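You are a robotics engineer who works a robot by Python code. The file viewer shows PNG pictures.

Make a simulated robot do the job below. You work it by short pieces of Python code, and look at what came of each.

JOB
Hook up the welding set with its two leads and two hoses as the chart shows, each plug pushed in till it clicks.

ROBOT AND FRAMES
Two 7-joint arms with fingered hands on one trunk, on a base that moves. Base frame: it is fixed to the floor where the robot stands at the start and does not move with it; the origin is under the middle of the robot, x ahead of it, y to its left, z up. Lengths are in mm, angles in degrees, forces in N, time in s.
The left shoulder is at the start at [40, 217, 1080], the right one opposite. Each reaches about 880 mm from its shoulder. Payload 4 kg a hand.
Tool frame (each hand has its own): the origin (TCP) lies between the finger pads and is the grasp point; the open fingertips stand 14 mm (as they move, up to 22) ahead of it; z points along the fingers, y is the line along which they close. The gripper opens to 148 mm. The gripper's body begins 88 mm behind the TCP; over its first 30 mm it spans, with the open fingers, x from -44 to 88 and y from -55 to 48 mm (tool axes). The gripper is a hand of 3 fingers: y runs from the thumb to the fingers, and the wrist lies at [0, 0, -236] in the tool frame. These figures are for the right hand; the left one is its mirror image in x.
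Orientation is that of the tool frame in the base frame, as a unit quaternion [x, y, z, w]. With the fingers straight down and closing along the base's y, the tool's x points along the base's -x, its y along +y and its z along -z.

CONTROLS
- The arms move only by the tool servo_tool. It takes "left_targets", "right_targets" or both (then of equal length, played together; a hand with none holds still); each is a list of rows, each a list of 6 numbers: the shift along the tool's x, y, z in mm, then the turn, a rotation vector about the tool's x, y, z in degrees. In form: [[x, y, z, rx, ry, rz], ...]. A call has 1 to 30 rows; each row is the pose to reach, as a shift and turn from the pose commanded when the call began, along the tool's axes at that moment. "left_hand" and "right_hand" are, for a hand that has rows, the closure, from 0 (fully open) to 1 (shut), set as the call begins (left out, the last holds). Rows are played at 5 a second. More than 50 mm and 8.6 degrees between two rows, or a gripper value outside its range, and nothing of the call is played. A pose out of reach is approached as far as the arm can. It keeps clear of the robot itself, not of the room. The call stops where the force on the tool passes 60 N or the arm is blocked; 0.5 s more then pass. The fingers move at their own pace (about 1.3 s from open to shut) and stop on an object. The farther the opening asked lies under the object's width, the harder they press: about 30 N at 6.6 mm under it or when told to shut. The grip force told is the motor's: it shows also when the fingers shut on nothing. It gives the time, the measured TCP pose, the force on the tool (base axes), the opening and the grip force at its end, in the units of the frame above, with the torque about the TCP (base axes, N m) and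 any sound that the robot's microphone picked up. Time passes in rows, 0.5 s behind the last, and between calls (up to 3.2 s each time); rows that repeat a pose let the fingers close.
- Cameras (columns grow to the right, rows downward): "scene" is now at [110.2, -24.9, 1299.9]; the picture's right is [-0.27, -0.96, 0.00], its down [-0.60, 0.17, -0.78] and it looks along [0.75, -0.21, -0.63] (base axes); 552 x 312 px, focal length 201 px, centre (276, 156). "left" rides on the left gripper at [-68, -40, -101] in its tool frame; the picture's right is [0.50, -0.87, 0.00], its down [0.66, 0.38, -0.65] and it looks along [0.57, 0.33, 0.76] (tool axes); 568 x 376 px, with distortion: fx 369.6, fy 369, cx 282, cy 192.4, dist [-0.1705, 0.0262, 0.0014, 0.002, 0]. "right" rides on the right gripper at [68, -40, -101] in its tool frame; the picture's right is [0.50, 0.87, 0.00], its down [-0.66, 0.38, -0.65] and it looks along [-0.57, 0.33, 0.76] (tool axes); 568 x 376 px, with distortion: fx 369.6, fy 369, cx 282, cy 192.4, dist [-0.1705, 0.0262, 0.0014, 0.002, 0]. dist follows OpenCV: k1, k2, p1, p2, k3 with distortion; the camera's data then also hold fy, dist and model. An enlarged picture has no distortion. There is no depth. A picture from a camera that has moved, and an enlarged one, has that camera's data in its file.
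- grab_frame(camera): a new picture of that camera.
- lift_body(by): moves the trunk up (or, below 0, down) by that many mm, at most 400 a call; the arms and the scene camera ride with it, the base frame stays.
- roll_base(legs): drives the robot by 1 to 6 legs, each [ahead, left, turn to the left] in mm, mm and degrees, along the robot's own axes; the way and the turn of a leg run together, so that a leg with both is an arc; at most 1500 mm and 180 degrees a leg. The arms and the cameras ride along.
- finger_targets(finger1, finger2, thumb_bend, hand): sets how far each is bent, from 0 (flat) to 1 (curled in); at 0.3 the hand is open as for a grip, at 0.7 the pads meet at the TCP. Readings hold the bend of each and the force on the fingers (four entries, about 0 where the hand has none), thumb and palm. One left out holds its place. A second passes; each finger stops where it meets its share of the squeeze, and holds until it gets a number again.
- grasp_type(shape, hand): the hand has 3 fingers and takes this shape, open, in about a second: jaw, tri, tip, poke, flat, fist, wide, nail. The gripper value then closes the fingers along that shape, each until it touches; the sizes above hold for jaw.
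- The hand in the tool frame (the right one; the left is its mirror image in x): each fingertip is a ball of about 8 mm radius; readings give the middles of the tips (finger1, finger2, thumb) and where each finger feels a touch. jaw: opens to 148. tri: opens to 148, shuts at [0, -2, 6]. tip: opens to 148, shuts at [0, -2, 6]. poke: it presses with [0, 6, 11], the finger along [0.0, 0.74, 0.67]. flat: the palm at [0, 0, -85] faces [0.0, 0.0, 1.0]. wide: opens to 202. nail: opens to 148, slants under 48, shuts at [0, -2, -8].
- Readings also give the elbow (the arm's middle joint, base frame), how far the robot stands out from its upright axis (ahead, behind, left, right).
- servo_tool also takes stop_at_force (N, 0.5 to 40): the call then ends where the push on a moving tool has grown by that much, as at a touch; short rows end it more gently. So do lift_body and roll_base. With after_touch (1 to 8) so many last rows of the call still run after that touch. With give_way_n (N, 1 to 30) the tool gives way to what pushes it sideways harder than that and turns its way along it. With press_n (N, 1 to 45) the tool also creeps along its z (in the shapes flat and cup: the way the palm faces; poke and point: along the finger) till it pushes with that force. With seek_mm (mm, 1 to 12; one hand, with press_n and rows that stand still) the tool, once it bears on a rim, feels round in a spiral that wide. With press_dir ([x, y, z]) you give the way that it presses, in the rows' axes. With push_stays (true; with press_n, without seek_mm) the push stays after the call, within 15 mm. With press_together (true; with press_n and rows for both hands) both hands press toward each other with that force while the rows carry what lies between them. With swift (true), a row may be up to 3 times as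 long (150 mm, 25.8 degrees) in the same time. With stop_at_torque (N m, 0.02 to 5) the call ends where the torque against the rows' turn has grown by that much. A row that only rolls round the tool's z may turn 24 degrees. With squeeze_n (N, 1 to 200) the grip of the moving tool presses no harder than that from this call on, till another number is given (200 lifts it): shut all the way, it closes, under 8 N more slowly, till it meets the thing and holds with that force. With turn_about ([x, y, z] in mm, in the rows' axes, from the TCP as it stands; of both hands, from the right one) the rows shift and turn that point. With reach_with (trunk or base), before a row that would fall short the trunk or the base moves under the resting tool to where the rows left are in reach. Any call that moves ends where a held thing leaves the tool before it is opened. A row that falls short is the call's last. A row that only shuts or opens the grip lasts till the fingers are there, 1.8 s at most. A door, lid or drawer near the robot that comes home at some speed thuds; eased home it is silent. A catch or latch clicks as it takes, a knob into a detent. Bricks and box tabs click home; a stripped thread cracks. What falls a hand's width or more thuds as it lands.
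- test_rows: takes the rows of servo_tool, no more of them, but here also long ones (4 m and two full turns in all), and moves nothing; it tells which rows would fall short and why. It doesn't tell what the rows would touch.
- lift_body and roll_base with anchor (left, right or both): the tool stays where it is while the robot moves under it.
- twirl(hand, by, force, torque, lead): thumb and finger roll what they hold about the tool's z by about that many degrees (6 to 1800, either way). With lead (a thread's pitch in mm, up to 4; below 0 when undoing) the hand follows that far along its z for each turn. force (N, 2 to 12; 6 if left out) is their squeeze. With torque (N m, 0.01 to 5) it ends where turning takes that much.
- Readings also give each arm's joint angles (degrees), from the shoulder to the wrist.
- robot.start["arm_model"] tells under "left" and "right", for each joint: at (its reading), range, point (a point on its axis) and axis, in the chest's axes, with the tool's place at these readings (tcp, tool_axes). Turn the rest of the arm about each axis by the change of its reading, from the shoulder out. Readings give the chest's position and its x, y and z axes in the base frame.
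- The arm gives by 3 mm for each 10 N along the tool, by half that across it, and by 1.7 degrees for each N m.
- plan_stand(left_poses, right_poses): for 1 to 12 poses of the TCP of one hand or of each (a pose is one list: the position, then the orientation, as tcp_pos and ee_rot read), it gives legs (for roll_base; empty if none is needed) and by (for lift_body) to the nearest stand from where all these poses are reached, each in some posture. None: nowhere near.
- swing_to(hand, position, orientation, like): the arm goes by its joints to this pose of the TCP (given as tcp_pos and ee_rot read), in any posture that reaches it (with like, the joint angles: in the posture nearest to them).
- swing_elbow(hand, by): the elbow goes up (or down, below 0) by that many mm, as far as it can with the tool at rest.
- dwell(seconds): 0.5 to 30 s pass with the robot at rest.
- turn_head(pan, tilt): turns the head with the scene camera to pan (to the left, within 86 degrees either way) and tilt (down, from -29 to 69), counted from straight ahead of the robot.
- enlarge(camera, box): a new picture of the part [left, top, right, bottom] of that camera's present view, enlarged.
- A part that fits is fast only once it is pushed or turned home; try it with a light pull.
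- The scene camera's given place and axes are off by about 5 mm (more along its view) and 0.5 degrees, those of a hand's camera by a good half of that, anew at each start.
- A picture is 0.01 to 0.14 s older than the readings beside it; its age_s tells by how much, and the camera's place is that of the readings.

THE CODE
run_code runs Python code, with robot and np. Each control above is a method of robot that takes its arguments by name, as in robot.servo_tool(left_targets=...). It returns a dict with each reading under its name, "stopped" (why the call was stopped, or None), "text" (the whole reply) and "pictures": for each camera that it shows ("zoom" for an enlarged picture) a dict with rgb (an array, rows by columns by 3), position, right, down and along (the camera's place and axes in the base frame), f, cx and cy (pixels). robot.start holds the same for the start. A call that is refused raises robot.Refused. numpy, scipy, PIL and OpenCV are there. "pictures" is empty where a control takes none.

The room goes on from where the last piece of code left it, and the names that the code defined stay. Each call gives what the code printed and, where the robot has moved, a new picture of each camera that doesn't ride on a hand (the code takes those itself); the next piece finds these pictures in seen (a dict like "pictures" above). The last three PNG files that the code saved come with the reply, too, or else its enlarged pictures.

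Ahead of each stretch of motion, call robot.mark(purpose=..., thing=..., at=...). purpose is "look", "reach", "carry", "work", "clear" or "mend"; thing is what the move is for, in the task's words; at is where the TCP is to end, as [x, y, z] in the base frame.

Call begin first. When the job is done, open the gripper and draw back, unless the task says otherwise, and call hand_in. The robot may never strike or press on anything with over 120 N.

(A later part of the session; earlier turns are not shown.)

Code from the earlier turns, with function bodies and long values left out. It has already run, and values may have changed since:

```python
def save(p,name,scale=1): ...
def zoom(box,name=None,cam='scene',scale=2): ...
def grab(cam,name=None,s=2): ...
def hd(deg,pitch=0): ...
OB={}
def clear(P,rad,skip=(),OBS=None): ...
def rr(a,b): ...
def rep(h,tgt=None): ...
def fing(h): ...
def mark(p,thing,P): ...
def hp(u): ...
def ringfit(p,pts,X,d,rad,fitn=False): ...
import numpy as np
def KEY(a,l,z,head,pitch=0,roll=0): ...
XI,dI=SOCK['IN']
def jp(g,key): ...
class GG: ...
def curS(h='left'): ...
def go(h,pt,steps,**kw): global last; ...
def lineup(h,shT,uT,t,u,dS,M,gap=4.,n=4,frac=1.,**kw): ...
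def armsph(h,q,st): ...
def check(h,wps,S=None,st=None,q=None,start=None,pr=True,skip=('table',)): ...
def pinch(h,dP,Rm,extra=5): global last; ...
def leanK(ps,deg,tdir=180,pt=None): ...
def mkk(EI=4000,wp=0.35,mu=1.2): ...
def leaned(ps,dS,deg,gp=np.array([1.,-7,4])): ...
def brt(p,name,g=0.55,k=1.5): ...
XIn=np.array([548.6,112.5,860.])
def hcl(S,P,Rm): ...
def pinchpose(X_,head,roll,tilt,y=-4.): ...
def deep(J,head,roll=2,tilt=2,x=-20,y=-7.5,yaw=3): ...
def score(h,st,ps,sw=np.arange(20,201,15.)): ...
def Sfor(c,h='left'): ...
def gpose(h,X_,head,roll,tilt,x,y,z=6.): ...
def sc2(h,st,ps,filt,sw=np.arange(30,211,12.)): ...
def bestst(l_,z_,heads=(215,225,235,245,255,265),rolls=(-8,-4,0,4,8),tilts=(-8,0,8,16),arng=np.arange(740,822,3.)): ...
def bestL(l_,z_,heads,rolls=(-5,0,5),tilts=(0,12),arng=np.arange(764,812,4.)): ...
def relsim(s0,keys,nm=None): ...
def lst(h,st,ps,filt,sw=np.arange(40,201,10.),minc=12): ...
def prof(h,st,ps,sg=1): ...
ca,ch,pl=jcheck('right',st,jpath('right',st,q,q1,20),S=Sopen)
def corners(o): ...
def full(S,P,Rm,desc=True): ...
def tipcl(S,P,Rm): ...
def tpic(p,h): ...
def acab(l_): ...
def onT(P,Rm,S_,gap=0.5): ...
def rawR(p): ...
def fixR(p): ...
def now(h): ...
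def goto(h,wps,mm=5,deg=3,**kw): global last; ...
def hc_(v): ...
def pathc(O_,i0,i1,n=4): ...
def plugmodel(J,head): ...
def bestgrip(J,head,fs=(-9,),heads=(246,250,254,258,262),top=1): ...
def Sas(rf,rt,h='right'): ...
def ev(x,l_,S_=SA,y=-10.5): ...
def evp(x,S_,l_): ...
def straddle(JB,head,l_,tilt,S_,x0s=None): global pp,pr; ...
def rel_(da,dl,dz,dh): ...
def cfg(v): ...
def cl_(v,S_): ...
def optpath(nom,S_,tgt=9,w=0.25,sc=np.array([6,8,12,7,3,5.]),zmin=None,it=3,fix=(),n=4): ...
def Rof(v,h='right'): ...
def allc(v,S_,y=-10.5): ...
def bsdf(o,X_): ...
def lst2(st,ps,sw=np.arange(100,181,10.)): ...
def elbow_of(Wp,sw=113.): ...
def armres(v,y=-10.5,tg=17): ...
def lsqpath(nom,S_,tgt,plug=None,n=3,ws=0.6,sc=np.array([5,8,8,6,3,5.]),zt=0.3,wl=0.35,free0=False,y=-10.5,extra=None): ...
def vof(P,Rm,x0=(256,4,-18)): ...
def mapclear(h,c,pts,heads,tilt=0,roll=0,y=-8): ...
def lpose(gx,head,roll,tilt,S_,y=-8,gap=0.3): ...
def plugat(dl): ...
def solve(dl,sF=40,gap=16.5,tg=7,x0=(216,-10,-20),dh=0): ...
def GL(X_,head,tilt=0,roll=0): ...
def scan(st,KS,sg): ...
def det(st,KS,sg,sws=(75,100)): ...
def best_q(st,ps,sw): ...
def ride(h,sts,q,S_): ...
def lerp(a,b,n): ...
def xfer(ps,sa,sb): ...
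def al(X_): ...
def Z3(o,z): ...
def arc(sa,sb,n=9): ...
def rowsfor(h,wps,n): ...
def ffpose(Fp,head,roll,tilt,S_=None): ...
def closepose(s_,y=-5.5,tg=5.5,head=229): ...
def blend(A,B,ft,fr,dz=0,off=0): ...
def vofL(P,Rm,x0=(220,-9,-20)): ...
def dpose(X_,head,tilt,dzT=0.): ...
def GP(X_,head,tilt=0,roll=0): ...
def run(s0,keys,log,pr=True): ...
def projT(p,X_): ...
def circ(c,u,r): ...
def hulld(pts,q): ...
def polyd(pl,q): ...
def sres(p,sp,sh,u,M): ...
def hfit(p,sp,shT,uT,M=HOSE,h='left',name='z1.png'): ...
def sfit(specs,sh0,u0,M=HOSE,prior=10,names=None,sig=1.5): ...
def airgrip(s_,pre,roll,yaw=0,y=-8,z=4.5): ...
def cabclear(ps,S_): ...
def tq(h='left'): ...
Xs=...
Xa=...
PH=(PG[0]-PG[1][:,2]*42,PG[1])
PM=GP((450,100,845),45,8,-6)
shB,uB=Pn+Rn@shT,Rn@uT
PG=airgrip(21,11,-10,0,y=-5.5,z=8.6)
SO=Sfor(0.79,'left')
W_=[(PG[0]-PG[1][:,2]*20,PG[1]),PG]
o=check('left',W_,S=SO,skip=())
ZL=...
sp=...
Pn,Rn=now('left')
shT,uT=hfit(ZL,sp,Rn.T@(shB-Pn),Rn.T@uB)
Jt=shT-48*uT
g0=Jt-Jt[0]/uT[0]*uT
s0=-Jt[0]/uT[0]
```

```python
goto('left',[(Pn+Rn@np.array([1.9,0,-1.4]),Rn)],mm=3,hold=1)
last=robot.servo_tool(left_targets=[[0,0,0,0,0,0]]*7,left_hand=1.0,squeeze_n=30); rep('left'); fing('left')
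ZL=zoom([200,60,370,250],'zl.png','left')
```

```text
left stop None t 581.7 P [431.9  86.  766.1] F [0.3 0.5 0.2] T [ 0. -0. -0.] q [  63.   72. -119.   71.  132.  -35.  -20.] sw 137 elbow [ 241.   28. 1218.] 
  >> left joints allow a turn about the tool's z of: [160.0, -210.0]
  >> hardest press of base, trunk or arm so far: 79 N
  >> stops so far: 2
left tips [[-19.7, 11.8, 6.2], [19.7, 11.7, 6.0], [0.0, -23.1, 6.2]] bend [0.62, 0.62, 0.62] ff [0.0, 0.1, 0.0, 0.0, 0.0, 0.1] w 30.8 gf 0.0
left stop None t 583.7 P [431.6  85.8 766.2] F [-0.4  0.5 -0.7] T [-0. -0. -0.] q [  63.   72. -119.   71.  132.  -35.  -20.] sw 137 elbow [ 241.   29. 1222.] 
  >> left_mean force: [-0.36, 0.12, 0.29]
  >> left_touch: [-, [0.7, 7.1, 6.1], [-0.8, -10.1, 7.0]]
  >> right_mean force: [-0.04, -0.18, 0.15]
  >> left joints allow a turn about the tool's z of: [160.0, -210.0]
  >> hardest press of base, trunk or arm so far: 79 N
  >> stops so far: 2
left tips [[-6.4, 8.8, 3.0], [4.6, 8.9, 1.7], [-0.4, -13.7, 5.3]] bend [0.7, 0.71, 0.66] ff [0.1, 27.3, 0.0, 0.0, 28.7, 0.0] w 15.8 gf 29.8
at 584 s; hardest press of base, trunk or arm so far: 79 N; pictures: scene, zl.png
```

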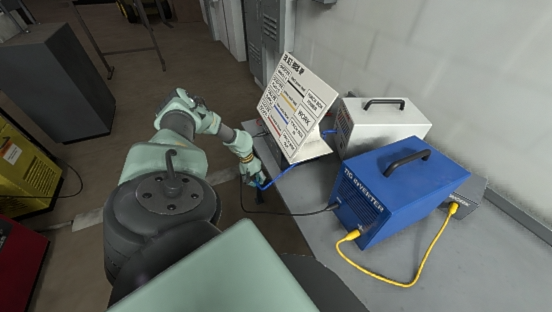

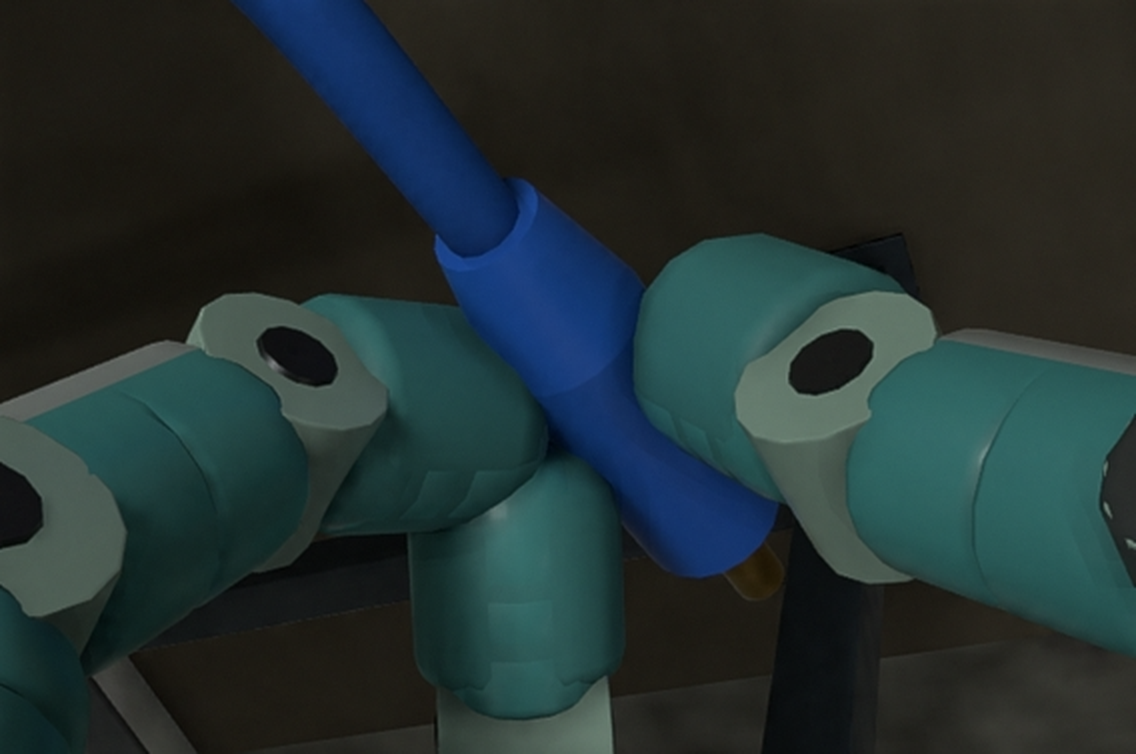

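```python
sp={'body':[(434,245),(448,282),(458,305),(630,535),(665,570),(695,578),(730,570),(760,545),(777,515),(640,280),(625,262),(580,226),(533,184),(515,178)],'rear':[(540,200),(530,232),(500,260),(465,271)],'ring':[(550,394),(595,378),(625,348)],'pin':[(735,590),(745,599),(762,600),(778,591),(784,572),(775,553)]}
shT,uT=hfit(ZL,sp,shT,uT); Jt=shT-48*uT; g0=Jt-Jt[0]/uT[0]*uT; s0=-Jt[0]/uT[0]; print('at x=0',g0,'s',s0)
```

```text
res px [1, 0, 1, 0, -1, 0, 1, -1, 0, -1, -1, -1, 2, 0, 2, 1, 0, 1, 0, 2, 2, 1, 0, 1, 3, 1, 0] sd [0.2, 0.3, 0.5, 0.2, 0.3]
sh [430.7 108.3 747.9] (92.9, -21.2) | tool sh [25.8 -1.8 16.4] J [-20.8  -2.9   5.2] yaw -1.4 prelean 13.6
at x=0 [ 0.  -2.4 10.2] s 21.41529452516635
at 584 s; hardest press of base, trunk or arm so far: 79 N; pictures: z1.png
```

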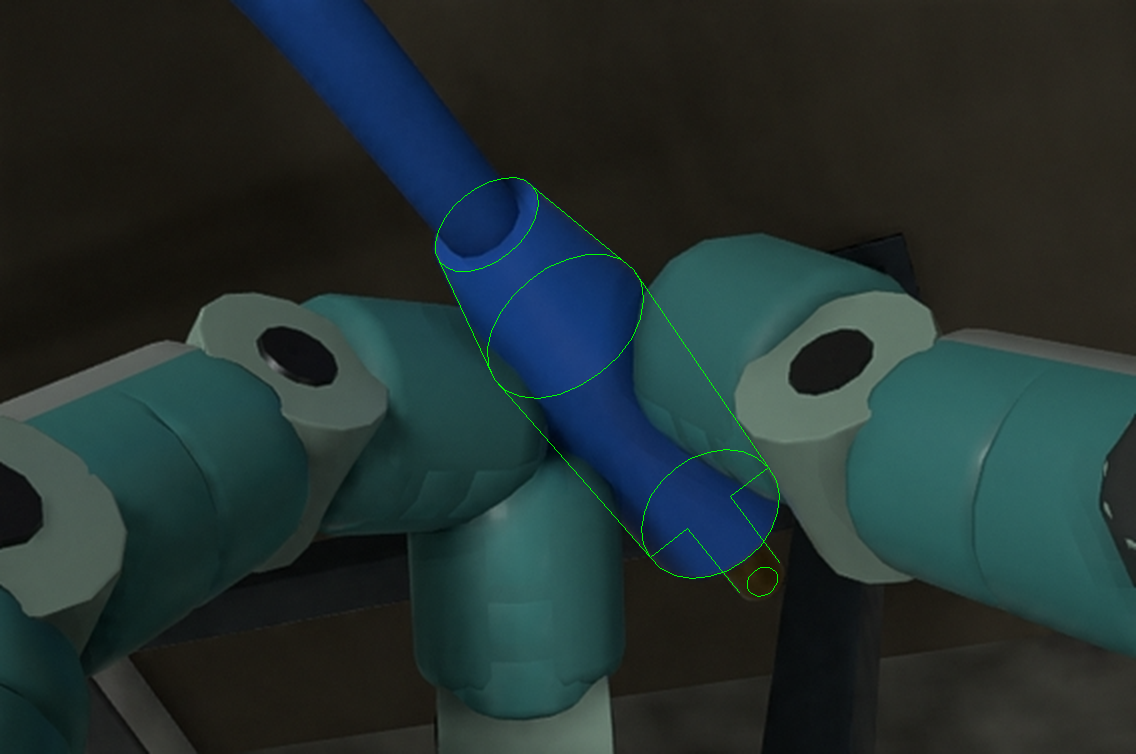

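```python
mark('mend','blue hose plug: seat it deeper in the grip',now('left')[0])
last=robot.servo_tool(left_targets=[[0,0,0,0,0,0]]*2+[[0,0,0.8,0,0,0]]+[[0,0,1.6,0,0,0]]*3,left_hand=0.79); fing('left')
ZL=zoom([200,60,370,250],'zl.png','left')
```

```text
left tips [[-19.7, 11.8, 6.2], [20.4, 12.9, 5.8], [0.6, -23.9, 5.8]] bend [0.62, 0.62, 0.62] ff [0.1, 0.0, 0.0, 0.0, 0.0, 0.0] w 30.5 gf 0.0
at 586 s; hardest press of base, trunk or arm so far: 79 N; pictures: scene, zl.png
```

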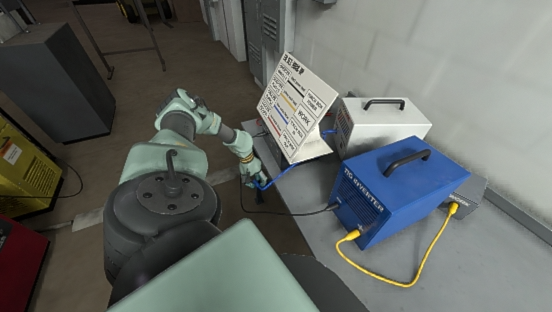

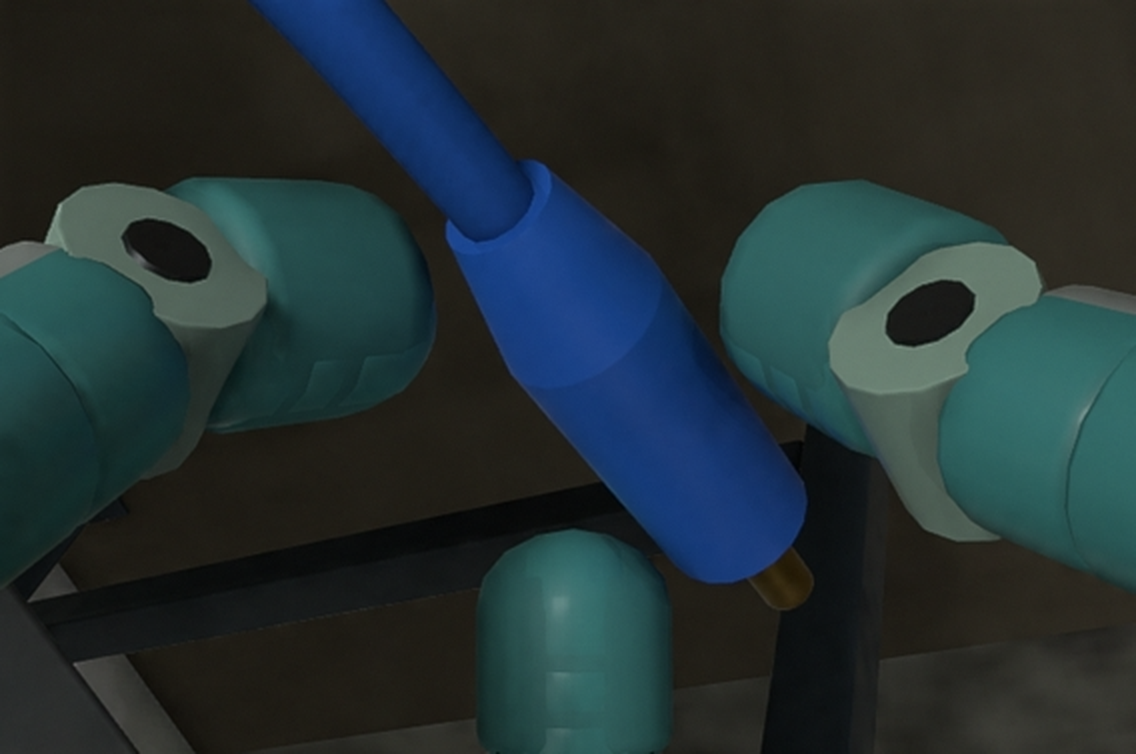

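```python
sp={'body':[(445,232),(470,293),(505,366),(560,433),(620,501),(678,568),(705,582),(742,579),(782,554),(806,512),(800,480),(755,413),(705,338),(650,256),(605,217),(549,169),(528,159)],'rear':[(552,184),(540,222),(512,248),(477,256)],'ring':[(555,388),(615,364),(655,315)],'pin':[(760,592),(771,606),(788,610),(806,600),(813,582),(803,561)]}
shT,uT=hfit(ZL,sp,shT,uT); Jt=shT-48*uT; g0=Jt-Jt[0]/uT[0]*uT; s0=-Jt[0]/uT[0]; print('at x=0',g0,'s',s0)
if 6.3<g0[2]<7.5:
    last=robot.servo_tool(left_targets=[[0,0,0,0,0,0]]*7,left_hand=1.0,squeeze_n=30); rep('left'); fing('left')
    ZL=zoom([200,60,370,250],'zl.png','left')
```

```text
res px [1, 1, 0, 1, 0, 0, 0, 0, 0, 0, -2, -2, -2, 0, 1, 1, 2, -1, 0, 1, 1, 0, 1, 0, 4, 5, 0, 1, 0, 1] sd [0.2, 0.3, 0.4, 0.2, 0.3]
sh [428.4 108.3 749.4] (94.4, -19.4) | tool sh [24.4 -5.1 12.4] J [-22.6  -5.3   2.8] yaw -0.3 prelean 11.6
at x=0 [ 0.  -5.2  7.5] s 23.07593268264298
left stop None t 588.1 P [432.7  86.6 764.8] F [-0.5  0.2  0.1] T [-0. -0.  0.] q [  63.   72. -119.   71.  132.  -35.  -20.] sw 137 elbow [ 237.   31. 1218.] 
  >> left_mean force: [-0.25, 0.15, -0.09]
  >> left_touch: [[-5.2, 5.1, 2.4], [1.5, 4.9, 6.4], [-0.5, -12.2, 6.2]]
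  >> right_mean force: [-0.15, -0.06, 0.09]
  >> left joints allow a turn about the tool's z of: [160.0, -210.0]
  >> hardest press of base, trunk or arm so far: 79 N
  >> stops so far: 2
left tips [[-7.8, 7.4, 1.1], [3.9, 7.8, 0.8], [0.9, -17.1, 5.1]] bend [0.71, 0.72, 0.64] ff [25.4, 25.8, 0.0, 0.0, 33.8, 0.0] w 19.1 gf 30.3
at 588 s; hardest press of base, trunk or arm so far: 79 N; pictures: scene, z1.png, zl.png
```

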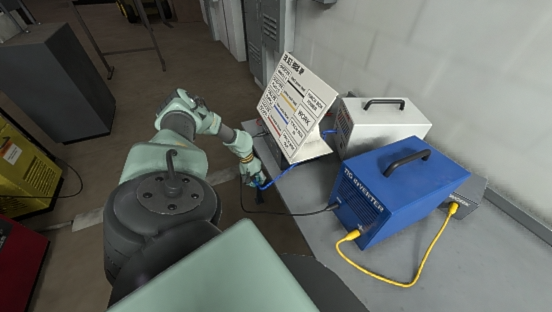

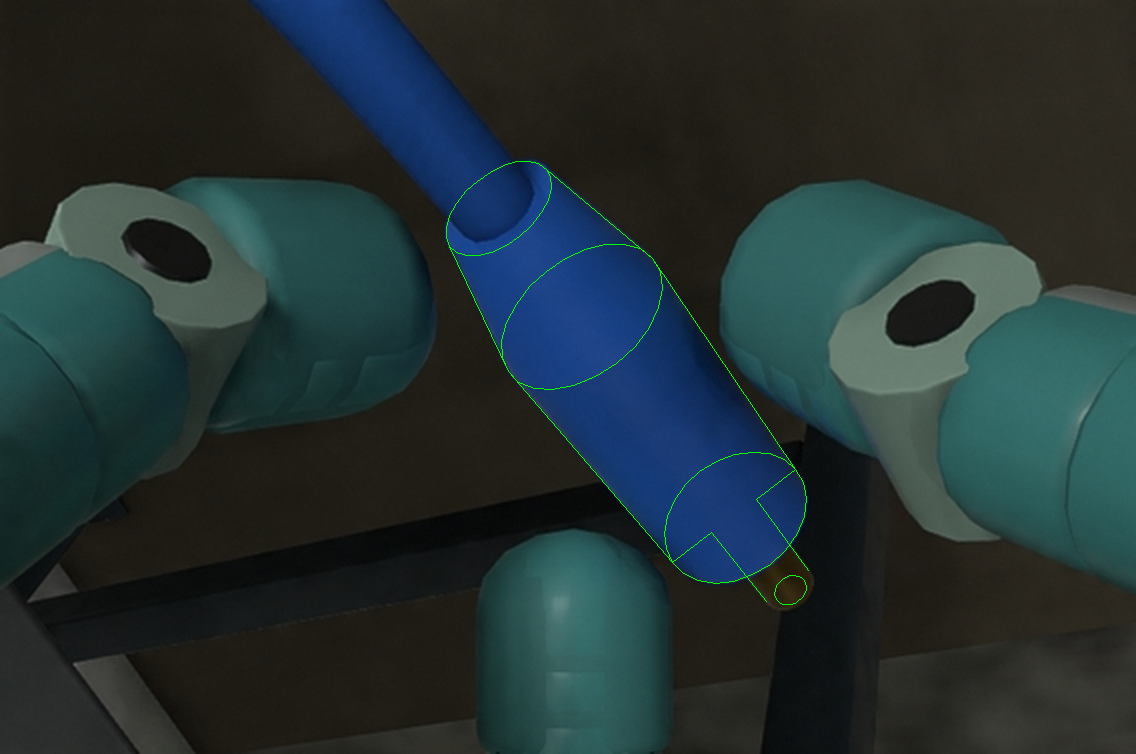

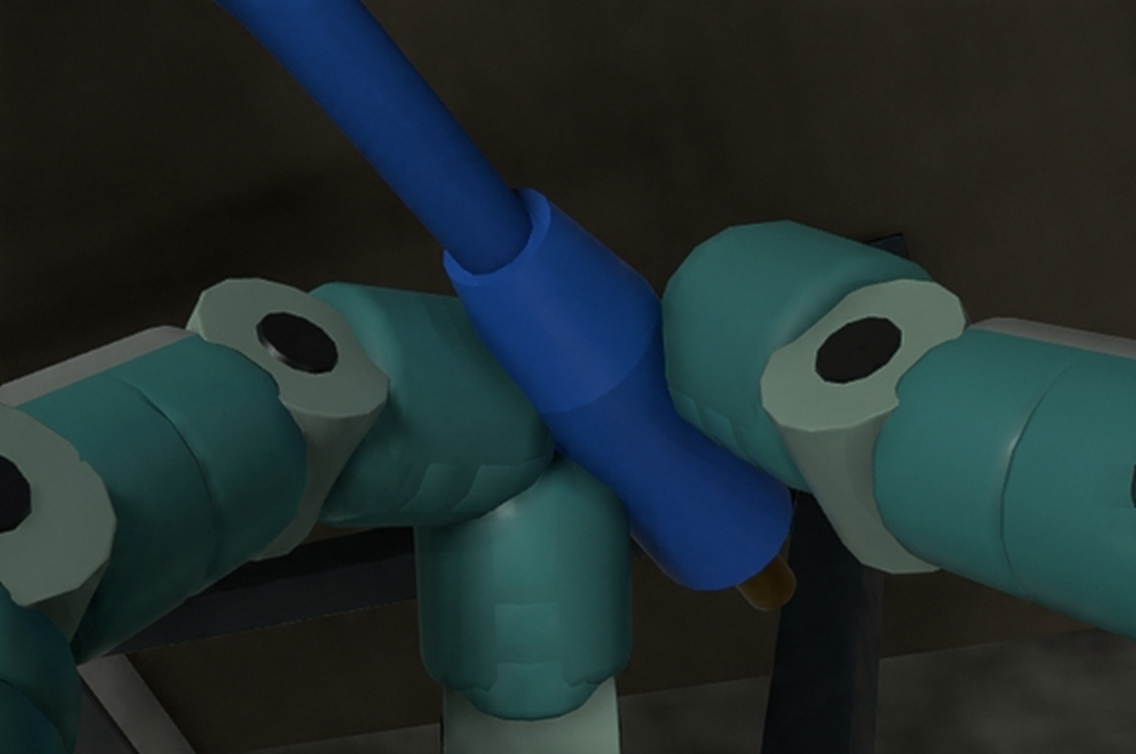

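```python
import datetime, inspect
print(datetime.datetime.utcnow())
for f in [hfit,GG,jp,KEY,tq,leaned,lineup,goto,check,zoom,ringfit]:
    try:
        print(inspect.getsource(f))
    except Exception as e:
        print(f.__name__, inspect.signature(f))
print(now('left'))
print(shT,uT)
ZL=zoom([200,60,370,250],'zl','left')
```

```text
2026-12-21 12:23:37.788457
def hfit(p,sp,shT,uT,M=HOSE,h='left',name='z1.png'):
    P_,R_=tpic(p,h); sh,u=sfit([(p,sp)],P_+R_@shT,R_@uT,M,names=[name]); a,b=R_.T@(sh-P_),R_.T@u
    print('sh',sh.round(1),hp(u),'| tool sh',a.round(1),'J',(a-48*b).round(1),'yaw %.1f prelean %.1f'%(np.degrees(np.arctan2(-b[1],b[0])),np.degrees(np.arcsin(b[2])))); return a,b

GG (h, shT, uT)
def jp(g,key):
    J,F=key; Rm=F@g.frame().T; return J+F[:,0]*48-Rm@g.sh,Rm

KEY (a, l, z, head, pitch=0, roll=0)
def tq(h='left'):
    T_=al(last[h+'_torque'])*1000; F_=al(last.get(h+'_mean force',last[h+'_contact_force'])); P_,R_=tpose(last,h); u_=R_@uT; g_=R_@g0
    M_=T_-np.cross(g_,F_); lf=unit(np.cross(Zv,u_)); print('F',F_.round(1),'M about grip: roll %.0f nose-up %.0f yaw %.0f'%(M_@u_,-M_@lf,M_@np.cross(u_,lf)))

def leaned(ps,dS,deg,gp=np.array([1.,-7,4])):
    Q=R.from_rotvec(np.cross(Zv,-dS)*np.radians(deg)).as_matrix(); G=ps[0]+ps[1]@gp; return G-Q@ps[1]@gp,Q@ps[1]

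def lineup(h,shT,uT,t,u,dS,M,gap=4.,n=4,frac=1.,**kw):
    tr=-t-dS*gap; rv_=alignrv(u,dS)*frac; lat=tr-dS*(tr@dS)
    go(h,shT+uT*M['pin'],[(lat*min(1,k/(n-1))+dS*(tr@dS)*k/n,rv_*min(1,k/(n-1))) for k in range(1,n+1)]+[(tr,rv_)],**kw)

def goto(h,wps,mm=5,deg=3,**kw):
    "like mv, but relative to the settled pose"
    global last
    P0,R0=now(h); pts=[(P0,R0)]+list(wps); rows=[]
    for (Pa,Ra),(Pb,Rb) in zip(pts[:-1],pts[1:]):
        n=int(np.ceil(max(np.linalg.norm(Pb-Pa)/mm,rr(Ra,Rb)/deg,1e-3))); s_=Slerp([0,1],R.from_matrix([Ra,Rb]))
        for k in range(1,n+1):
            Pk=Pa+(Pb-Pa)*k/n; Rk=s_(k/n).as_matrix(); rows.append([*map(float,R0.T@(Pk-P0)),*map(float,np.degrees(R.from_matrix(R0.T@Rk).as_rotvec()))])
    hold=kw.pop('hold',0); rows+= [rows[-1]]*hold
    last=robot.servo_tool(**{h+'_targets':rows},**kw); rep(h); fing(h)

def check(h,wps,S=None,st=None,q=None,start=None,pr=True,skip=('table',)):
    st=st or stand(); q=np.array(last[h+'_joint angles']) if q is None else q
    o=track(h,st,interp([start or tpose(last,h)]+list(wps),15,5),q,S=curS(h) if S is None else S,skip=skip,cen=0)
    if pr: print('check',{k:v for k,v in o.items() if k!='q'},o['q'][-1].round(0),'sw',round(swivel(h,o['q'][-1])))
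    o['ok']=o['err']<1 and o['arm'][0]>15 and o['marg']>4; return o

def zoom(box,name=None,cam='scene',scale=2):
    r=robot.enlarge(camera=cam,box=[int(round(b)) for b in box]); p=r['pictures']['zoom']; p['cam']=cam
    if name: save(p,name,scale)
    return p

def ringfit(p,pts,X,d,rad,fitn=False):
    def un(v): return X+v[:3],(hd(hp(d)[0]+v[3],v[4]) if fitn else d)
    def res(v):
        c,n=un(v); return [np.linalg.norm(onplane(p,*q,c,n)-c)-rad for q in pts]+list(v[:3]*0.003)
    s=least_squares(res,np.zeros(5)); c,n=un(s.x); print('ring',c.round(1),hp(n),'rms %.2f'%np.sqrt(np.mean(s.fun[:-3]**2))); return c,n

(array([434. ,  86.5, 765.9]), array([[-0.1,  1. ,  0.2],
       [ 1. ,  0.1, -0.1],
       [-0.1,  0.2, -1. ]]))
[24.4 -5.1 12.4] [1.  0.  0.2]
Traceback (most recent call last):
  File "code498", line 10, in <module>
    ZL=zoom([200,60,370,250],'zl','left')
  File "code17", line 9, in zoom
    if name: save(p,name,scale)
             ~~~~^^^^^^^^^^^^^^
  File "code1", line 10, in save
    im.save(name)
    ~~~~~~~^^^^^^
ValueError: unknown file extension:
at 588 s; hardest press of base, trunk or arm so far: 79 N; pictures: 953_zoom.png
```

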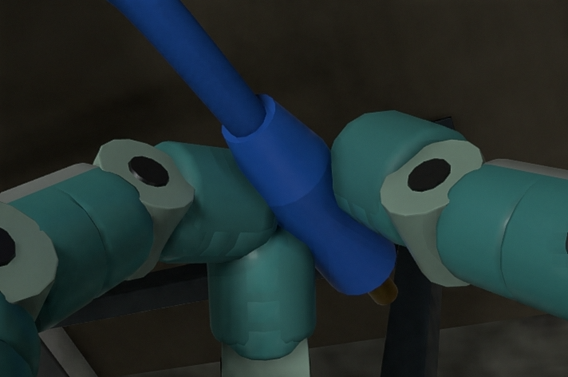

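```python
ZL=zoom([200,60,370,250],'z0.png','left')
sp=dict(body=[(443,262),(457,293),(640,542),(678,581),(705,590),(740,584),(775,558),(791,520),(655,295),(640,276),(595,238),(543,194),(524,187)],
        rear=[(551,212),(540,248),(512,276),(475,286)],ring=[(560,412),(610,388),(645,350)],pin=[(748,602),(762,611),(782,606),(795,588),(787,563)])
shT1,uT1=hfit(ZL,sp,shT,uT)
Jt=shT1-48*uT1; print(Jt-Jt[0]/uT1[0]*uT1, -Jt[0]/uT1[0])
```

```text
res px [1, 0, -2, -2, 0, 1, 2, -1, -2, -2, 0, 2, 2, 2, 1, 0, 0, 2, 1, 1, 2, 0, 0, 2, 1] sd [0.2, 0.4, 0.5, 0.2, 0.3]
sh [430.5 109.8 748.2] (92.8, -21.8) | tool sh [25.7 -3.  13.9] J [-20.8  -4.1   2.1] yaw -1.3 prelean 14.2
[ 0.  -3.6  7.4] 21.449020393384572
at 588 s; hardest press of base, trunk or arm so far: 79 N; pictures: z0.png, z1.png
```

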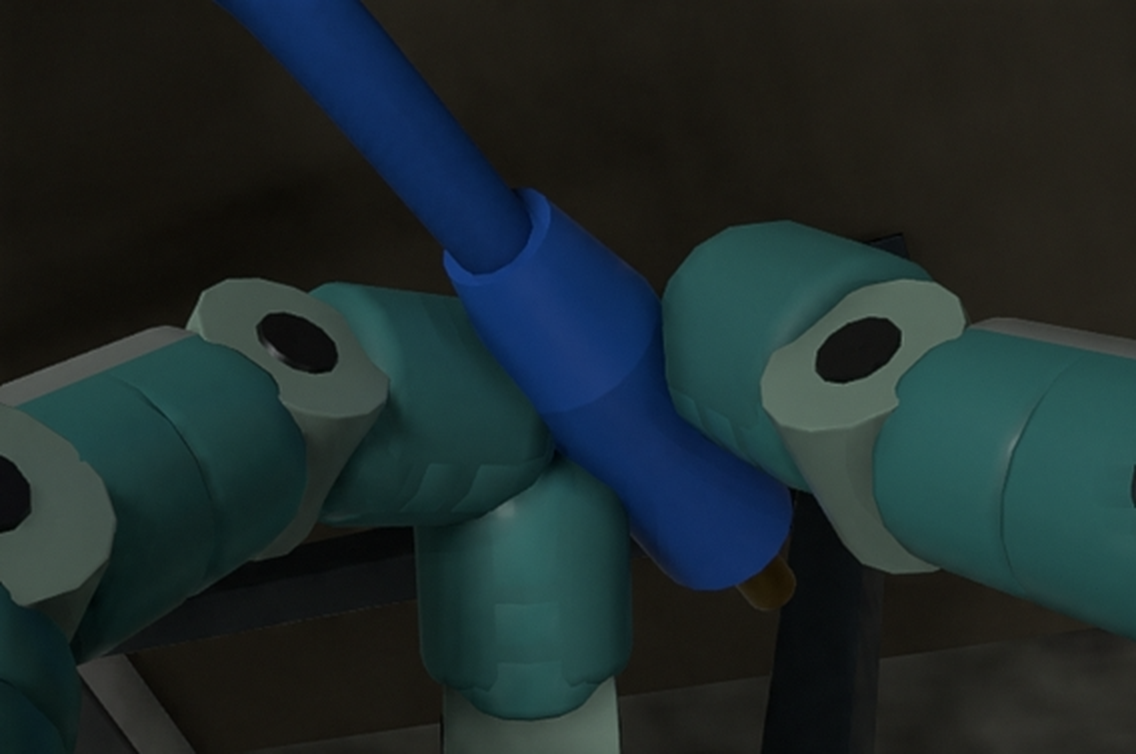

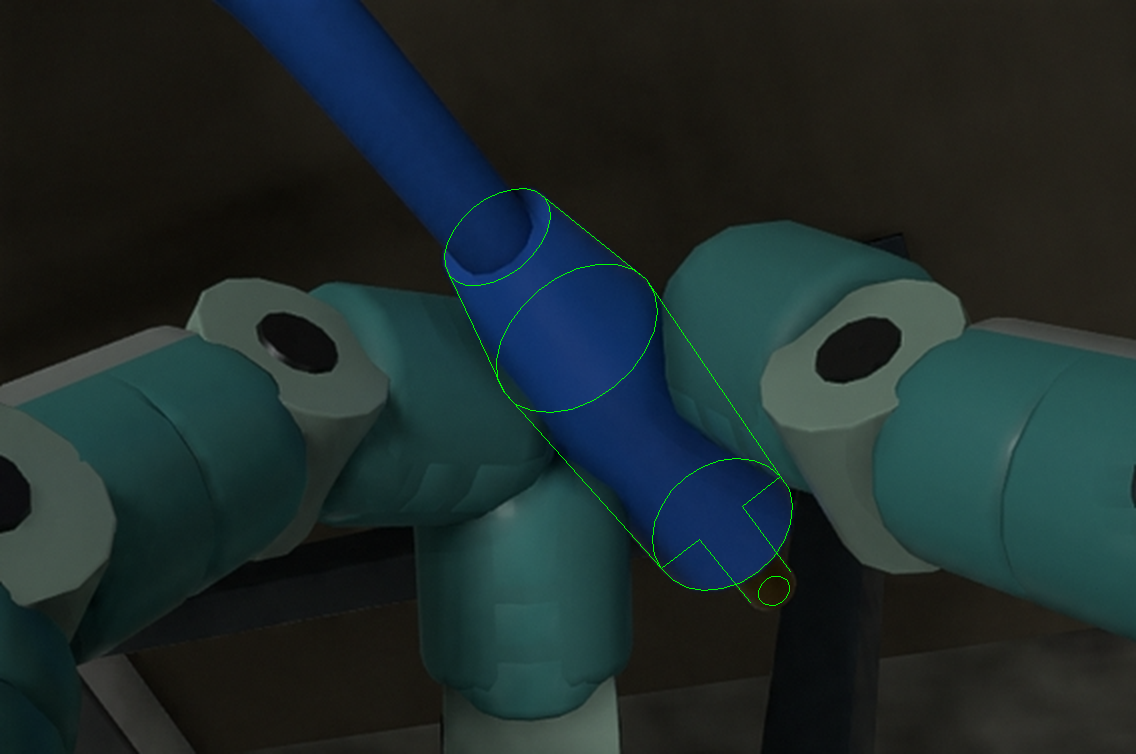

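```python
shT,uT=shT1,uT1; Jt=shT-48*uT; g0=Jt-Jt[0]/uT[0]*uT
gB=GG('left',shT,uT); SP=curS('left'); SP[[4,11,18],3]+=2
ps=grab('scene'); save(ps,'z2.png',2)
zoom([120,90,400,290],'z3.png')
print(Xa,XIn,Xs,dI,hp(dI)); print(last['text'][:1500])
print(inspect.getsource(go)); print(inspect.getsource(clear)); print(OB)
```

```text
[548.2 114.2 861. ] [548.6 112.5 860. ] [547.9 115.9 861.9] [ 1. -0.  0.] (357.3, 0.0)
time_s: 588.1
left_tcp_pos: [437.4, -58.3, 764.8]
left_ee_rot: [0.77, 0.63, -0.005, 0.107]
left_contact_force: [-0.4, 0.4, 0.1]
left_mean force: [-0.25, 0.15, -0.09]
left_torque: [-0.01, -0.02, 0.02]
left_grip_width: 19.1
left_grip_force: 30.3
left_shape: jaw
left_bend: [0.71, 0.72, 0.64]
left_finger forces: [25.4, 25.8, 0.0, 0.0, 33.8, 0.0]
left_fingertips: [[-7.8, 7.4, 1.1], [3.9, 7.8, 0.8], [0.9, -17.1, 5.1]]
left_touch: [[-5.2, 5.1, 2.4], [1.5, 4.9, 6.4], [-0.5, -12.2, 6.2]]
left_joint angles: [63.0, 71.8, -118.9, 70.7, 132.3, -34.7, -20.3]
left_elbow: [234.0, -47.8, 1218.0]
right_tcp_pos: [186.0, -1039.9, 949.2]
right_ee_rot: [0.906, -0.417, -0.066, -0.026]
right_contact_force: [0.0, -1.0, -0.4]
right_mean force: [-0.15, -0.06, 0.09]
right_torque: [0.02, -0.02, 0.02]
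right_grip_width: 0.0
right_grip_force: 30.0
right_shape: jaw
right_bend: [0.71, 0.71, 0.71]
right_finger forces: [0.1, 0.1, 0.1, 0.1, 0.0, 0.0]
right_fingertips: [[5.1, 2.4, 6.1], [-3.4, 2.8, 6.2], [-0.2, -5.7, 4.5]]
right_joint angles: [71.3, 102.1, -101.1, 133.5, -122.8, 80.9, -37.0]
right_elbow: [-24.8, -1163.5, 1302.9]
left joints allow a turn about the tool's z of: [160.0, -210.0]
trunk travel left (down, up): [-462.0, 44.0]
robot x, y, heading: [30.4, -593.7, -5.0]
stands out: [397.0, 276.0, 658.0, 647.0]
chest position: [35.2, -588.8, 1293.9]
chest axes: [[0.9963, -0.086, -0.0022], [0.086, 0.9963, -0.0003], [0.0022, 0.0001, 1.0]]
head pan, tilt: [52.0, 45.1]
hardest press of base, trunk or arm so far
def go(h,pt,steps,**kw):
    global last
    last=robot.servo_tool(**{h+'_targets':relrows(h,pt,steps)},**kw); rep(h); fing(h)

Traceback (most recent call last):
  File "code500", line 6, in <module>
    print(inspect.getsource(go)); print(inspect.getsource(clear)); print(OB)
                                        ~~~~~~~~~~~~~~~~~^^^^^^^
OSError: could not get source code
at 588 s; hardest press of base, trunk or arm so far: 79 N; pictures: z2.png, z3.png
```

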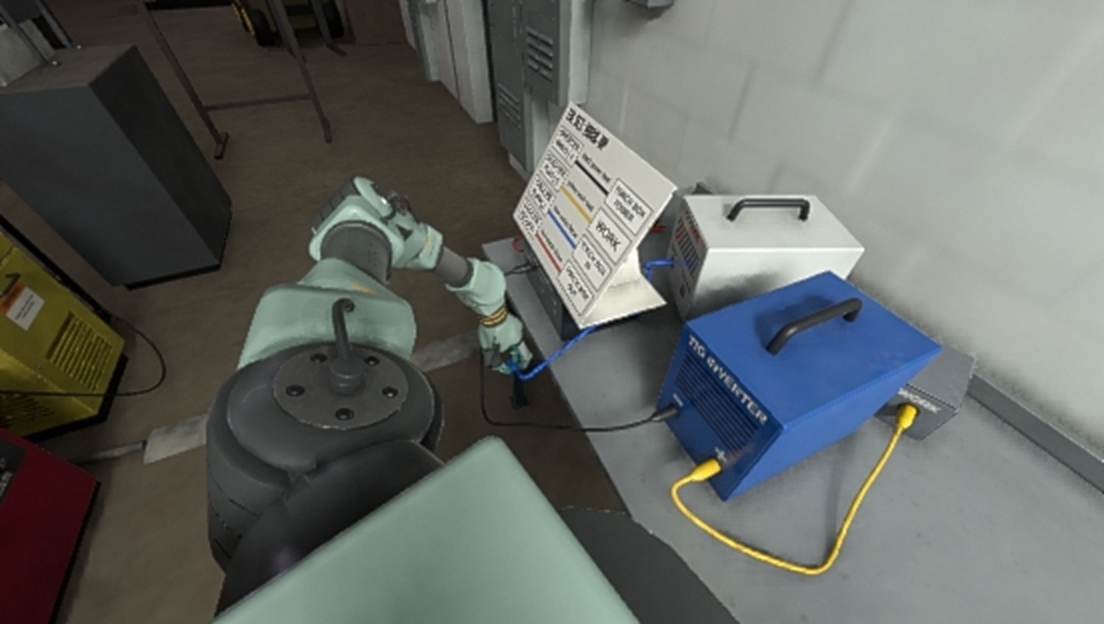

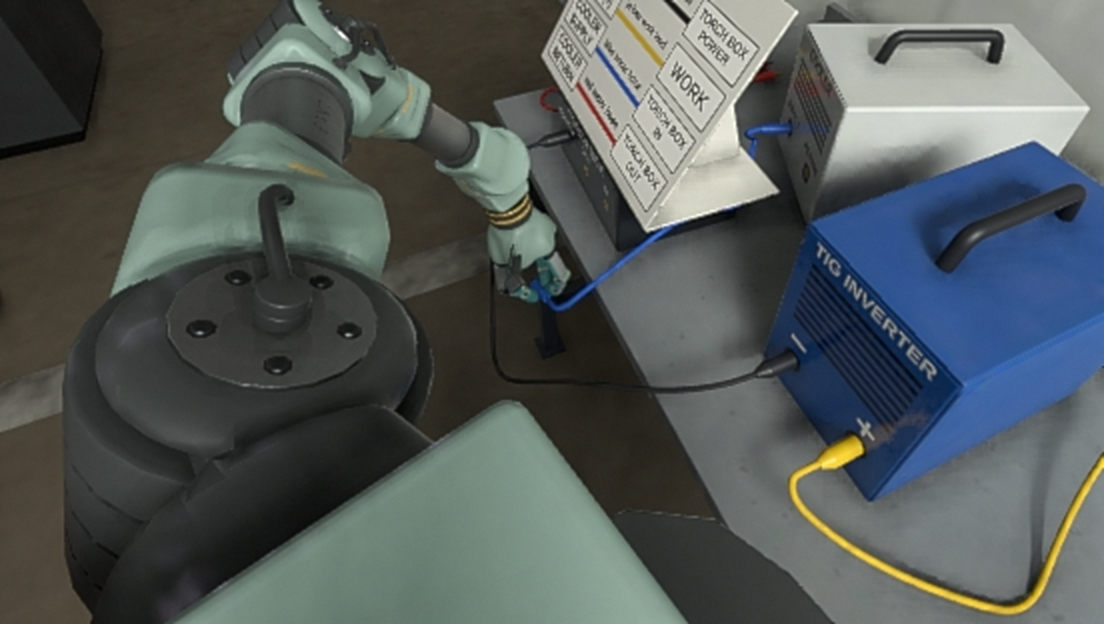

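```python
Jl=Xa-71*dI
keys=[KEY(440,72,846,72,-8,-5),KEY(460,98,862,25,0,0),KEY(470,100,860,-30,4,0),KEY(Jl[0],Jl[1],Jl[2]-5.5,-2.7,5,0)]
wps=[jp(gB,k) for k in keys]
P0,R0=now('left')
print([ (w[0].round(0), round(rr(a[1],w[1]))) for a,w in zip([(P0,R0)]+wps[:-1],wps)])
o=check('left',wps,S=SP,skip=())
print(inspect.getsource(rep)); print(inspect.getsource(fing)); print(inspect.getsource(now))
print(wps[-1][1].round(2))
```

```text
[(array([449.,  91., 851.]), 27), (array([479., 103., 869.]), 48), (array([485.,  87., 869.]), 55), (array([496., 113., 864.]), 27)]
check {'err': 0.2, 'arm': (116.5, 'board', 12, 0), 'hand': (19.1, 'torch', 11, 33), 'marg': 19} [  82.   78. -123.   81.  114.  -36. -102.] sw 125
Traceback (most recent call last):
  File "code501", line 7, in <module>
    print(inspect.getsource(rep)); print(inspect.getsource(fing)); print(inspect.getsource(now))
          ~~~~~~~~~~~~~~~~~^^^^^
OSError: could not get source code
at 588 s; hardest press of base, trunk or arm so far: 79 N; pictures: none, as the robot has not moved
```

```python
mark('carry','blue hose plug to TORCH BOX IN',wps[-1][0])
goto('left',wps,mm=14,deg=7,hold=3)
tq(); print(last['stopped'], last['left_touch'], last['left_fingertips'])
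ZL=zoom([225,75,400,265],'z0.png','left')
pl=grab('left'); save(pl,'z2.png',2)
```

```text
left stop stopped in row 22 (left hand): the held thing left the tool; the commanded pose is now the measured one t 592.9 P [481.9  92.5 866.4] F [ 0.6 -0.1  0.2] T [0. 0. 0.] q [  72.   81. -108.   84.  116.  -45. -112.] sw 119 elbow [ 200.   37. 1260.] 
  >> left joints allow a turn about the tool's z of: [60.0, -290.0]
  >> hardest press of base, trunk or arm so far: 79 N
  >> stops so far: 2
  >> stopped in row 22 (left hand): the held thing left the tool; the commanded pose is now the measured one
left tips [[-7.6, 3.7, 6.0], [9.2, 4.1, 5.8], [-0.2, -10.6, 5.4]] bend [0.7, 0.69, 0.69] ff [0.0, 0.0, 0.0, 0.1, 0.1, 0.1] w 1.9 gf 0.1
F [ 0.6 -0.1  0.2] M about grip: roll 5 nose-up -32 yaw 12
Traceback (most recent call last):
  File "code502", line 3, in <module>
    tq(); print(last['stopped'], last['left_touch'], last['left_fingertips'])
                                 ~~~~^^^^^^^^^^^^^^
KeyError: 'left_touch'
at 593 s; hardest press of base, trunk or arm so far: 79 N; pictures: scene
```

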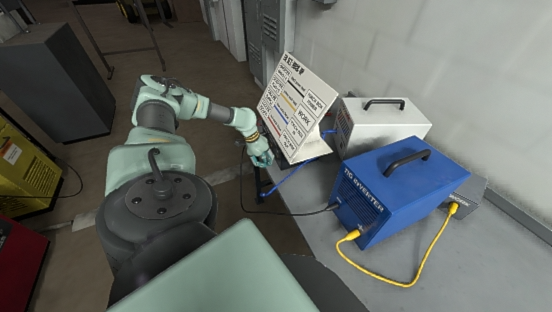

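```python
zoom([220,130,340,230],'z0.png')
pl=grab('left'); save(pl,'z2.png',2)
print(last['text'])
```

```text
time_s: 592.9
left_tcp_pos: [485.9, -68.6, 866.4]
left_ee_rot: [0.948, -0.281, 0.142, 0.05]
left_contact_force: [0.5, -0.3, 0.2]
left_torque: [0.02, 0.02, 0.01]
left_grip_width: 1.9
left_grip_force: 0.1
left_shape: jaw
left_bend: [0.7, 0.69, 0.69]
left_finger forces: [0.0, 0.0, 0.0, 0.1, 0.1, 0.1]
left_fingertips: [[-7.6, 3.7, 6.0], [9.2, 4.1, 5.8], [-0.2, -10.6, 5.4]]
left_joint angles: [71.9, 80.9, -108.2, 83.5, 115.9, -45.3, -112.5]
left_elbow: [201.4, -29.5, 1260.2]
right_tcp_pos: [185.9, -1039.8, 949.3]
right_ee_rot: [0.906, -0.417, -0.066, -0.026]
right_contact_force: [-0.4, 0.0, 0.1]
right_torque: [0.03, -0.03, 0.02]
right_grip_width: 0.0
right_grip_force: 30.0
right_shape: jaw
right_bend: [0.71, 0.71, 0.71]
right_finger forces: [0.0, 0.0, 0.0, 0.1, 0.1, 0.0]
right_fingertips: [[5.1, 2.4, 6.1], [-3.4, 2.8, 6.2], [-0.2, -5.7, 4.5]]
right_joint angles: [71.3, 102.1, -101.1, 133.5, -122.8, 80.9, -37.0]
right_elbow: [-24.8, -1163.5, 1302.9]
left joints allow a turn about the tool's z of: [60.0, -290.0]
trunk travel left (down, up): [-463.0, 43.0]
robot x, y, heading: [30.4, -593.6, -5.0]
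stands out: [433.0, 276.0, 667.0, 647.0]
chest position: [35.0, -588.8, 1293.9]
chest axes: [[0.9963, -0.086, -0.002], [0.086, 0.9963, -0.0003], [0.002, 0.0001, 1.0]]
head pan, tilt: [52.0, 45.1]
hardest press of base, trunk or arm so far: 79 N
stops so far: 2
stopped in row 22 (left hand): the held thing left the tool; the commanded pose is now the measured one
at 594 s; hardest press of base, trunk or arm so far: 79 N; pictures: z0.png, z2.png
```

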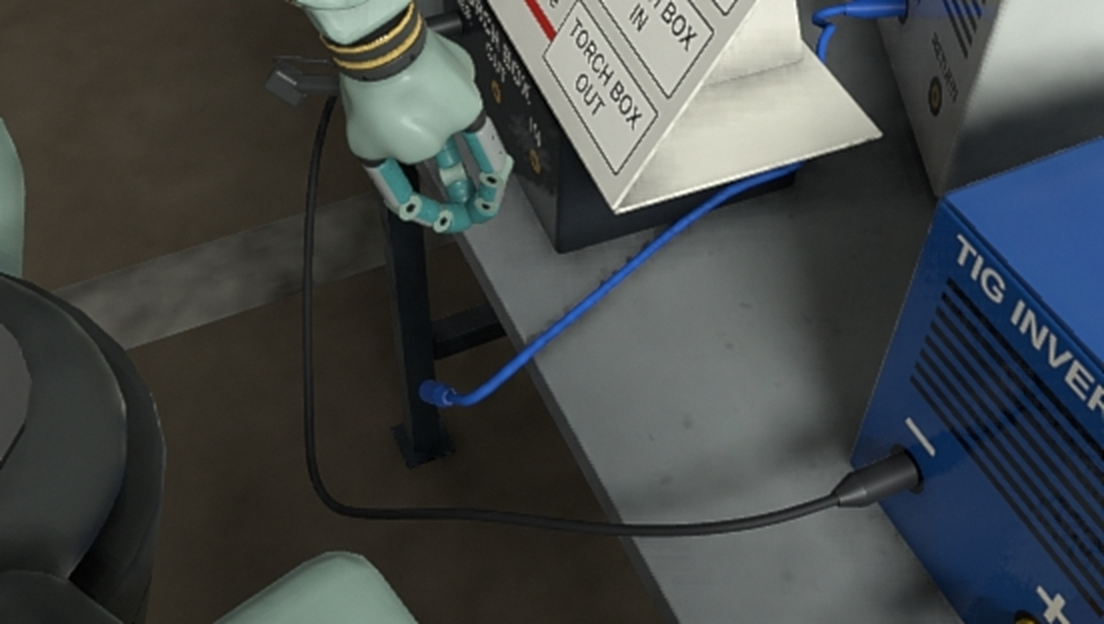

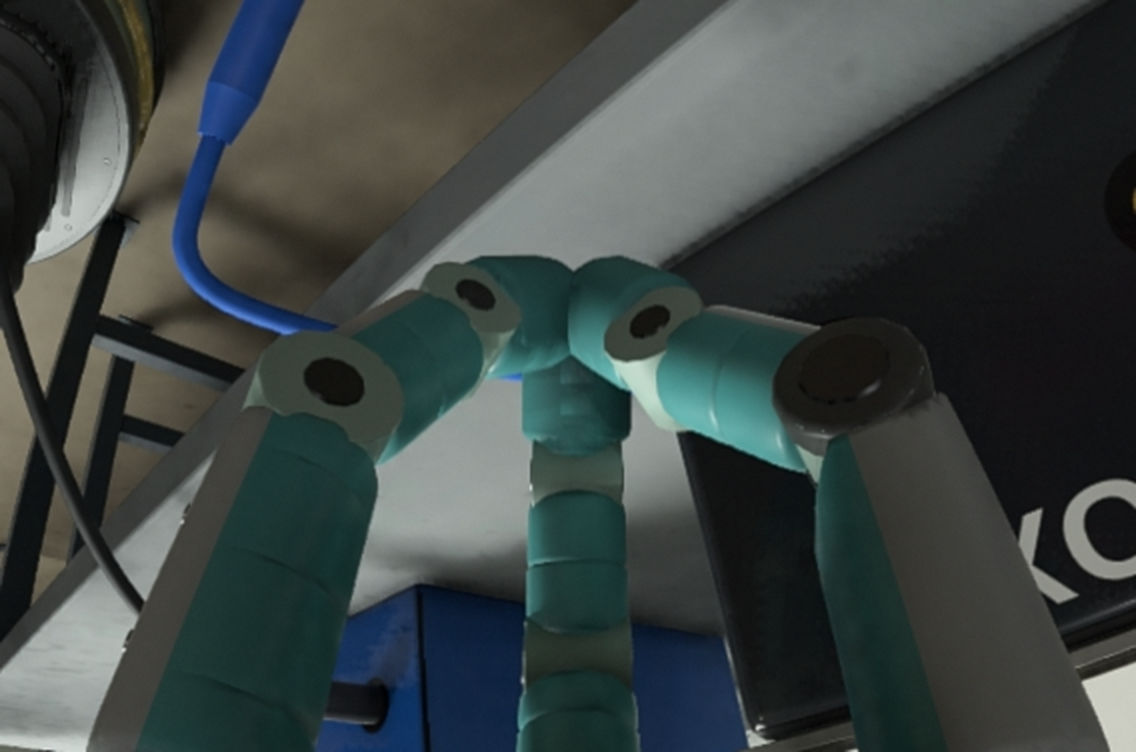

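```python
for c in (0.6,0.7,0.79,0.85,0.9,1.0):
    S=Sfor(c,'left'); print(c, S[[0,1,2,3,4,5,6]].round(1).tolist())
print(Sfor(0.9,'left').round(1).tolist())
ZS=zoom([252,178,290,202],'z0.png'); ZL=zoom([60,0,200,110],'z2.png','left')
```

```text
0.6 [[-26.4, 15.2, 6.3, 8.0], [-31.5, 18.2, -1.4, 8.5], [-36.6, 21.1, -9.0, 9.0], [-42.3, 24.4, -24.7, 9.5], [-48.0, 27.7, -40.5, 12.5], [-41.3, 23.9, -64.2, 11.0], [-34.6, 20.0, -88.0, 11.0]]
0.7 [[-26.4, 15.2, 6.3, 8.0], [-31.5, 18.2, -1.4, 8.5], [-36.6, 21.1, -9.0, 9.0], [-42.3, 24.4, -24.7, 9.5], [-48.0, 27.7, -40.5, 12.5], [-41.3, 23.9, -64.2, 11.0], [-34.6, 20.0, -88.0, 11.0]]
0.79 [[-20.7, 12.0, 5.6, 8.0], [-26.3, 15.2, -1.7, 8.5], [-31.8, 18.4, -9.0, 9.0], [-38.4, 22.2, -24.2, 9.5], [-45.0, 26.0, -39.4, 12.5], [-39.8, 23.0, -63.7, 11.0], [-34.6, 20.0, -88.0, 11.0]]
0.85 [[-16.3, 9.4, 5.1, 8.0], [-22.1, 12.8, -1.9, 8.5], [-27.9, 16.1, -8.9, 9.0], [-35.0, 20.2, -23.8, 9.5], [-42.1, 24.3, -38.8, 12.5], [-38.4, 22.2, -63.4, 11.0], [-34.6, 20.0, -88.0, 11.0]]
0.9 [[-13.2, 7.6, 4.4, 8.0], [-19.1, 11.1, -2.3, 8.5], [-25.1, 14.5, -9.1, 9.0], [-32.7, 18.9, -23.8, 9.5], [-40.2, 23.2, -38.4, 12.5], [-37.4, 21.6, -63.2, 11.0], [-34.6, 20.0, -88.0, 11.0]]
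1.0 [[-7.1, 4.1, 3.0, 8.0], [-13.4, 7.7, -3.4, 8.5], [-19.7, 11.4, -9.8, 9.0], [-27.9, 16.1, -23.9, 9.5], [-36.2, 20.9, -38.0, 12.5], [-35.4, 20.4, -63.0, 11.0], [-34.6, 20.0, -88.0, 11.0]]
[[-13.2, 7.6, 4.4, 8.0], [-19.1, 11.1, -2.3, 8.5], [-25.1, 14.5, -9.1, 9.0], [-32.7, 18.9, -23.8, 9.5], [-40.2, 23.2, -38.4, 12.5], [-37.4, 21.6, -63.2, 11.0], [-34.6, 20.0, -88.0, 11.0], [13.2, 7.6, 4.4, 8.0], [19.1, 11.1, -2.3, 8.5], [25.1, 14.5, -9.1, 9.0], [32.7, 18.9, -23.8, 9.5], [40.2, 23.2, -38.4, 12.5], [37.4, 21.6, -63.2, 11.0], [34.6, 20.0, -88.0, 11.0], [0.0, -15.2, 4.4, 8.0], [0.0, -22.7, -2.3, 8.5], [0.0, -30.3, -9.1, 9.0], [0.0, -40.0, -24.0, 9.5], [0.0, -49.8, -39.0, 12.5], [0.0, -44.9, -63.5, 11.0], [0.0, -40.0, -88.0, 11.0], [-31.2, 18.0, -101.0, 17.0], [24.2, -14.0, -101.0, 16.0], [31.2, 18.0, -101.0, 17.0], [-24.2, -14.0, -101.0, 16.0], [0.0, -36.0, -101.0, 17.0], [-0.0, 28.0, -101.0, 16.0], [0.0, 0.0, -122.0, 38.0], [0.0, 0.0, -150.0, 34.0], [0.0, 0.0, -175.0, 35.0], [0.0, 0.0, -200.0, 42.0], [0.0, 0.0, -236.0, 50.0], [-77.0, -44.5, -116.0, 17.5], [-55.0, -32.0, -115.0, 10.0]]
at 594 s; hardest press of base, trunk or arm so far: 79 N; pictures: z0.png, z2.png
```

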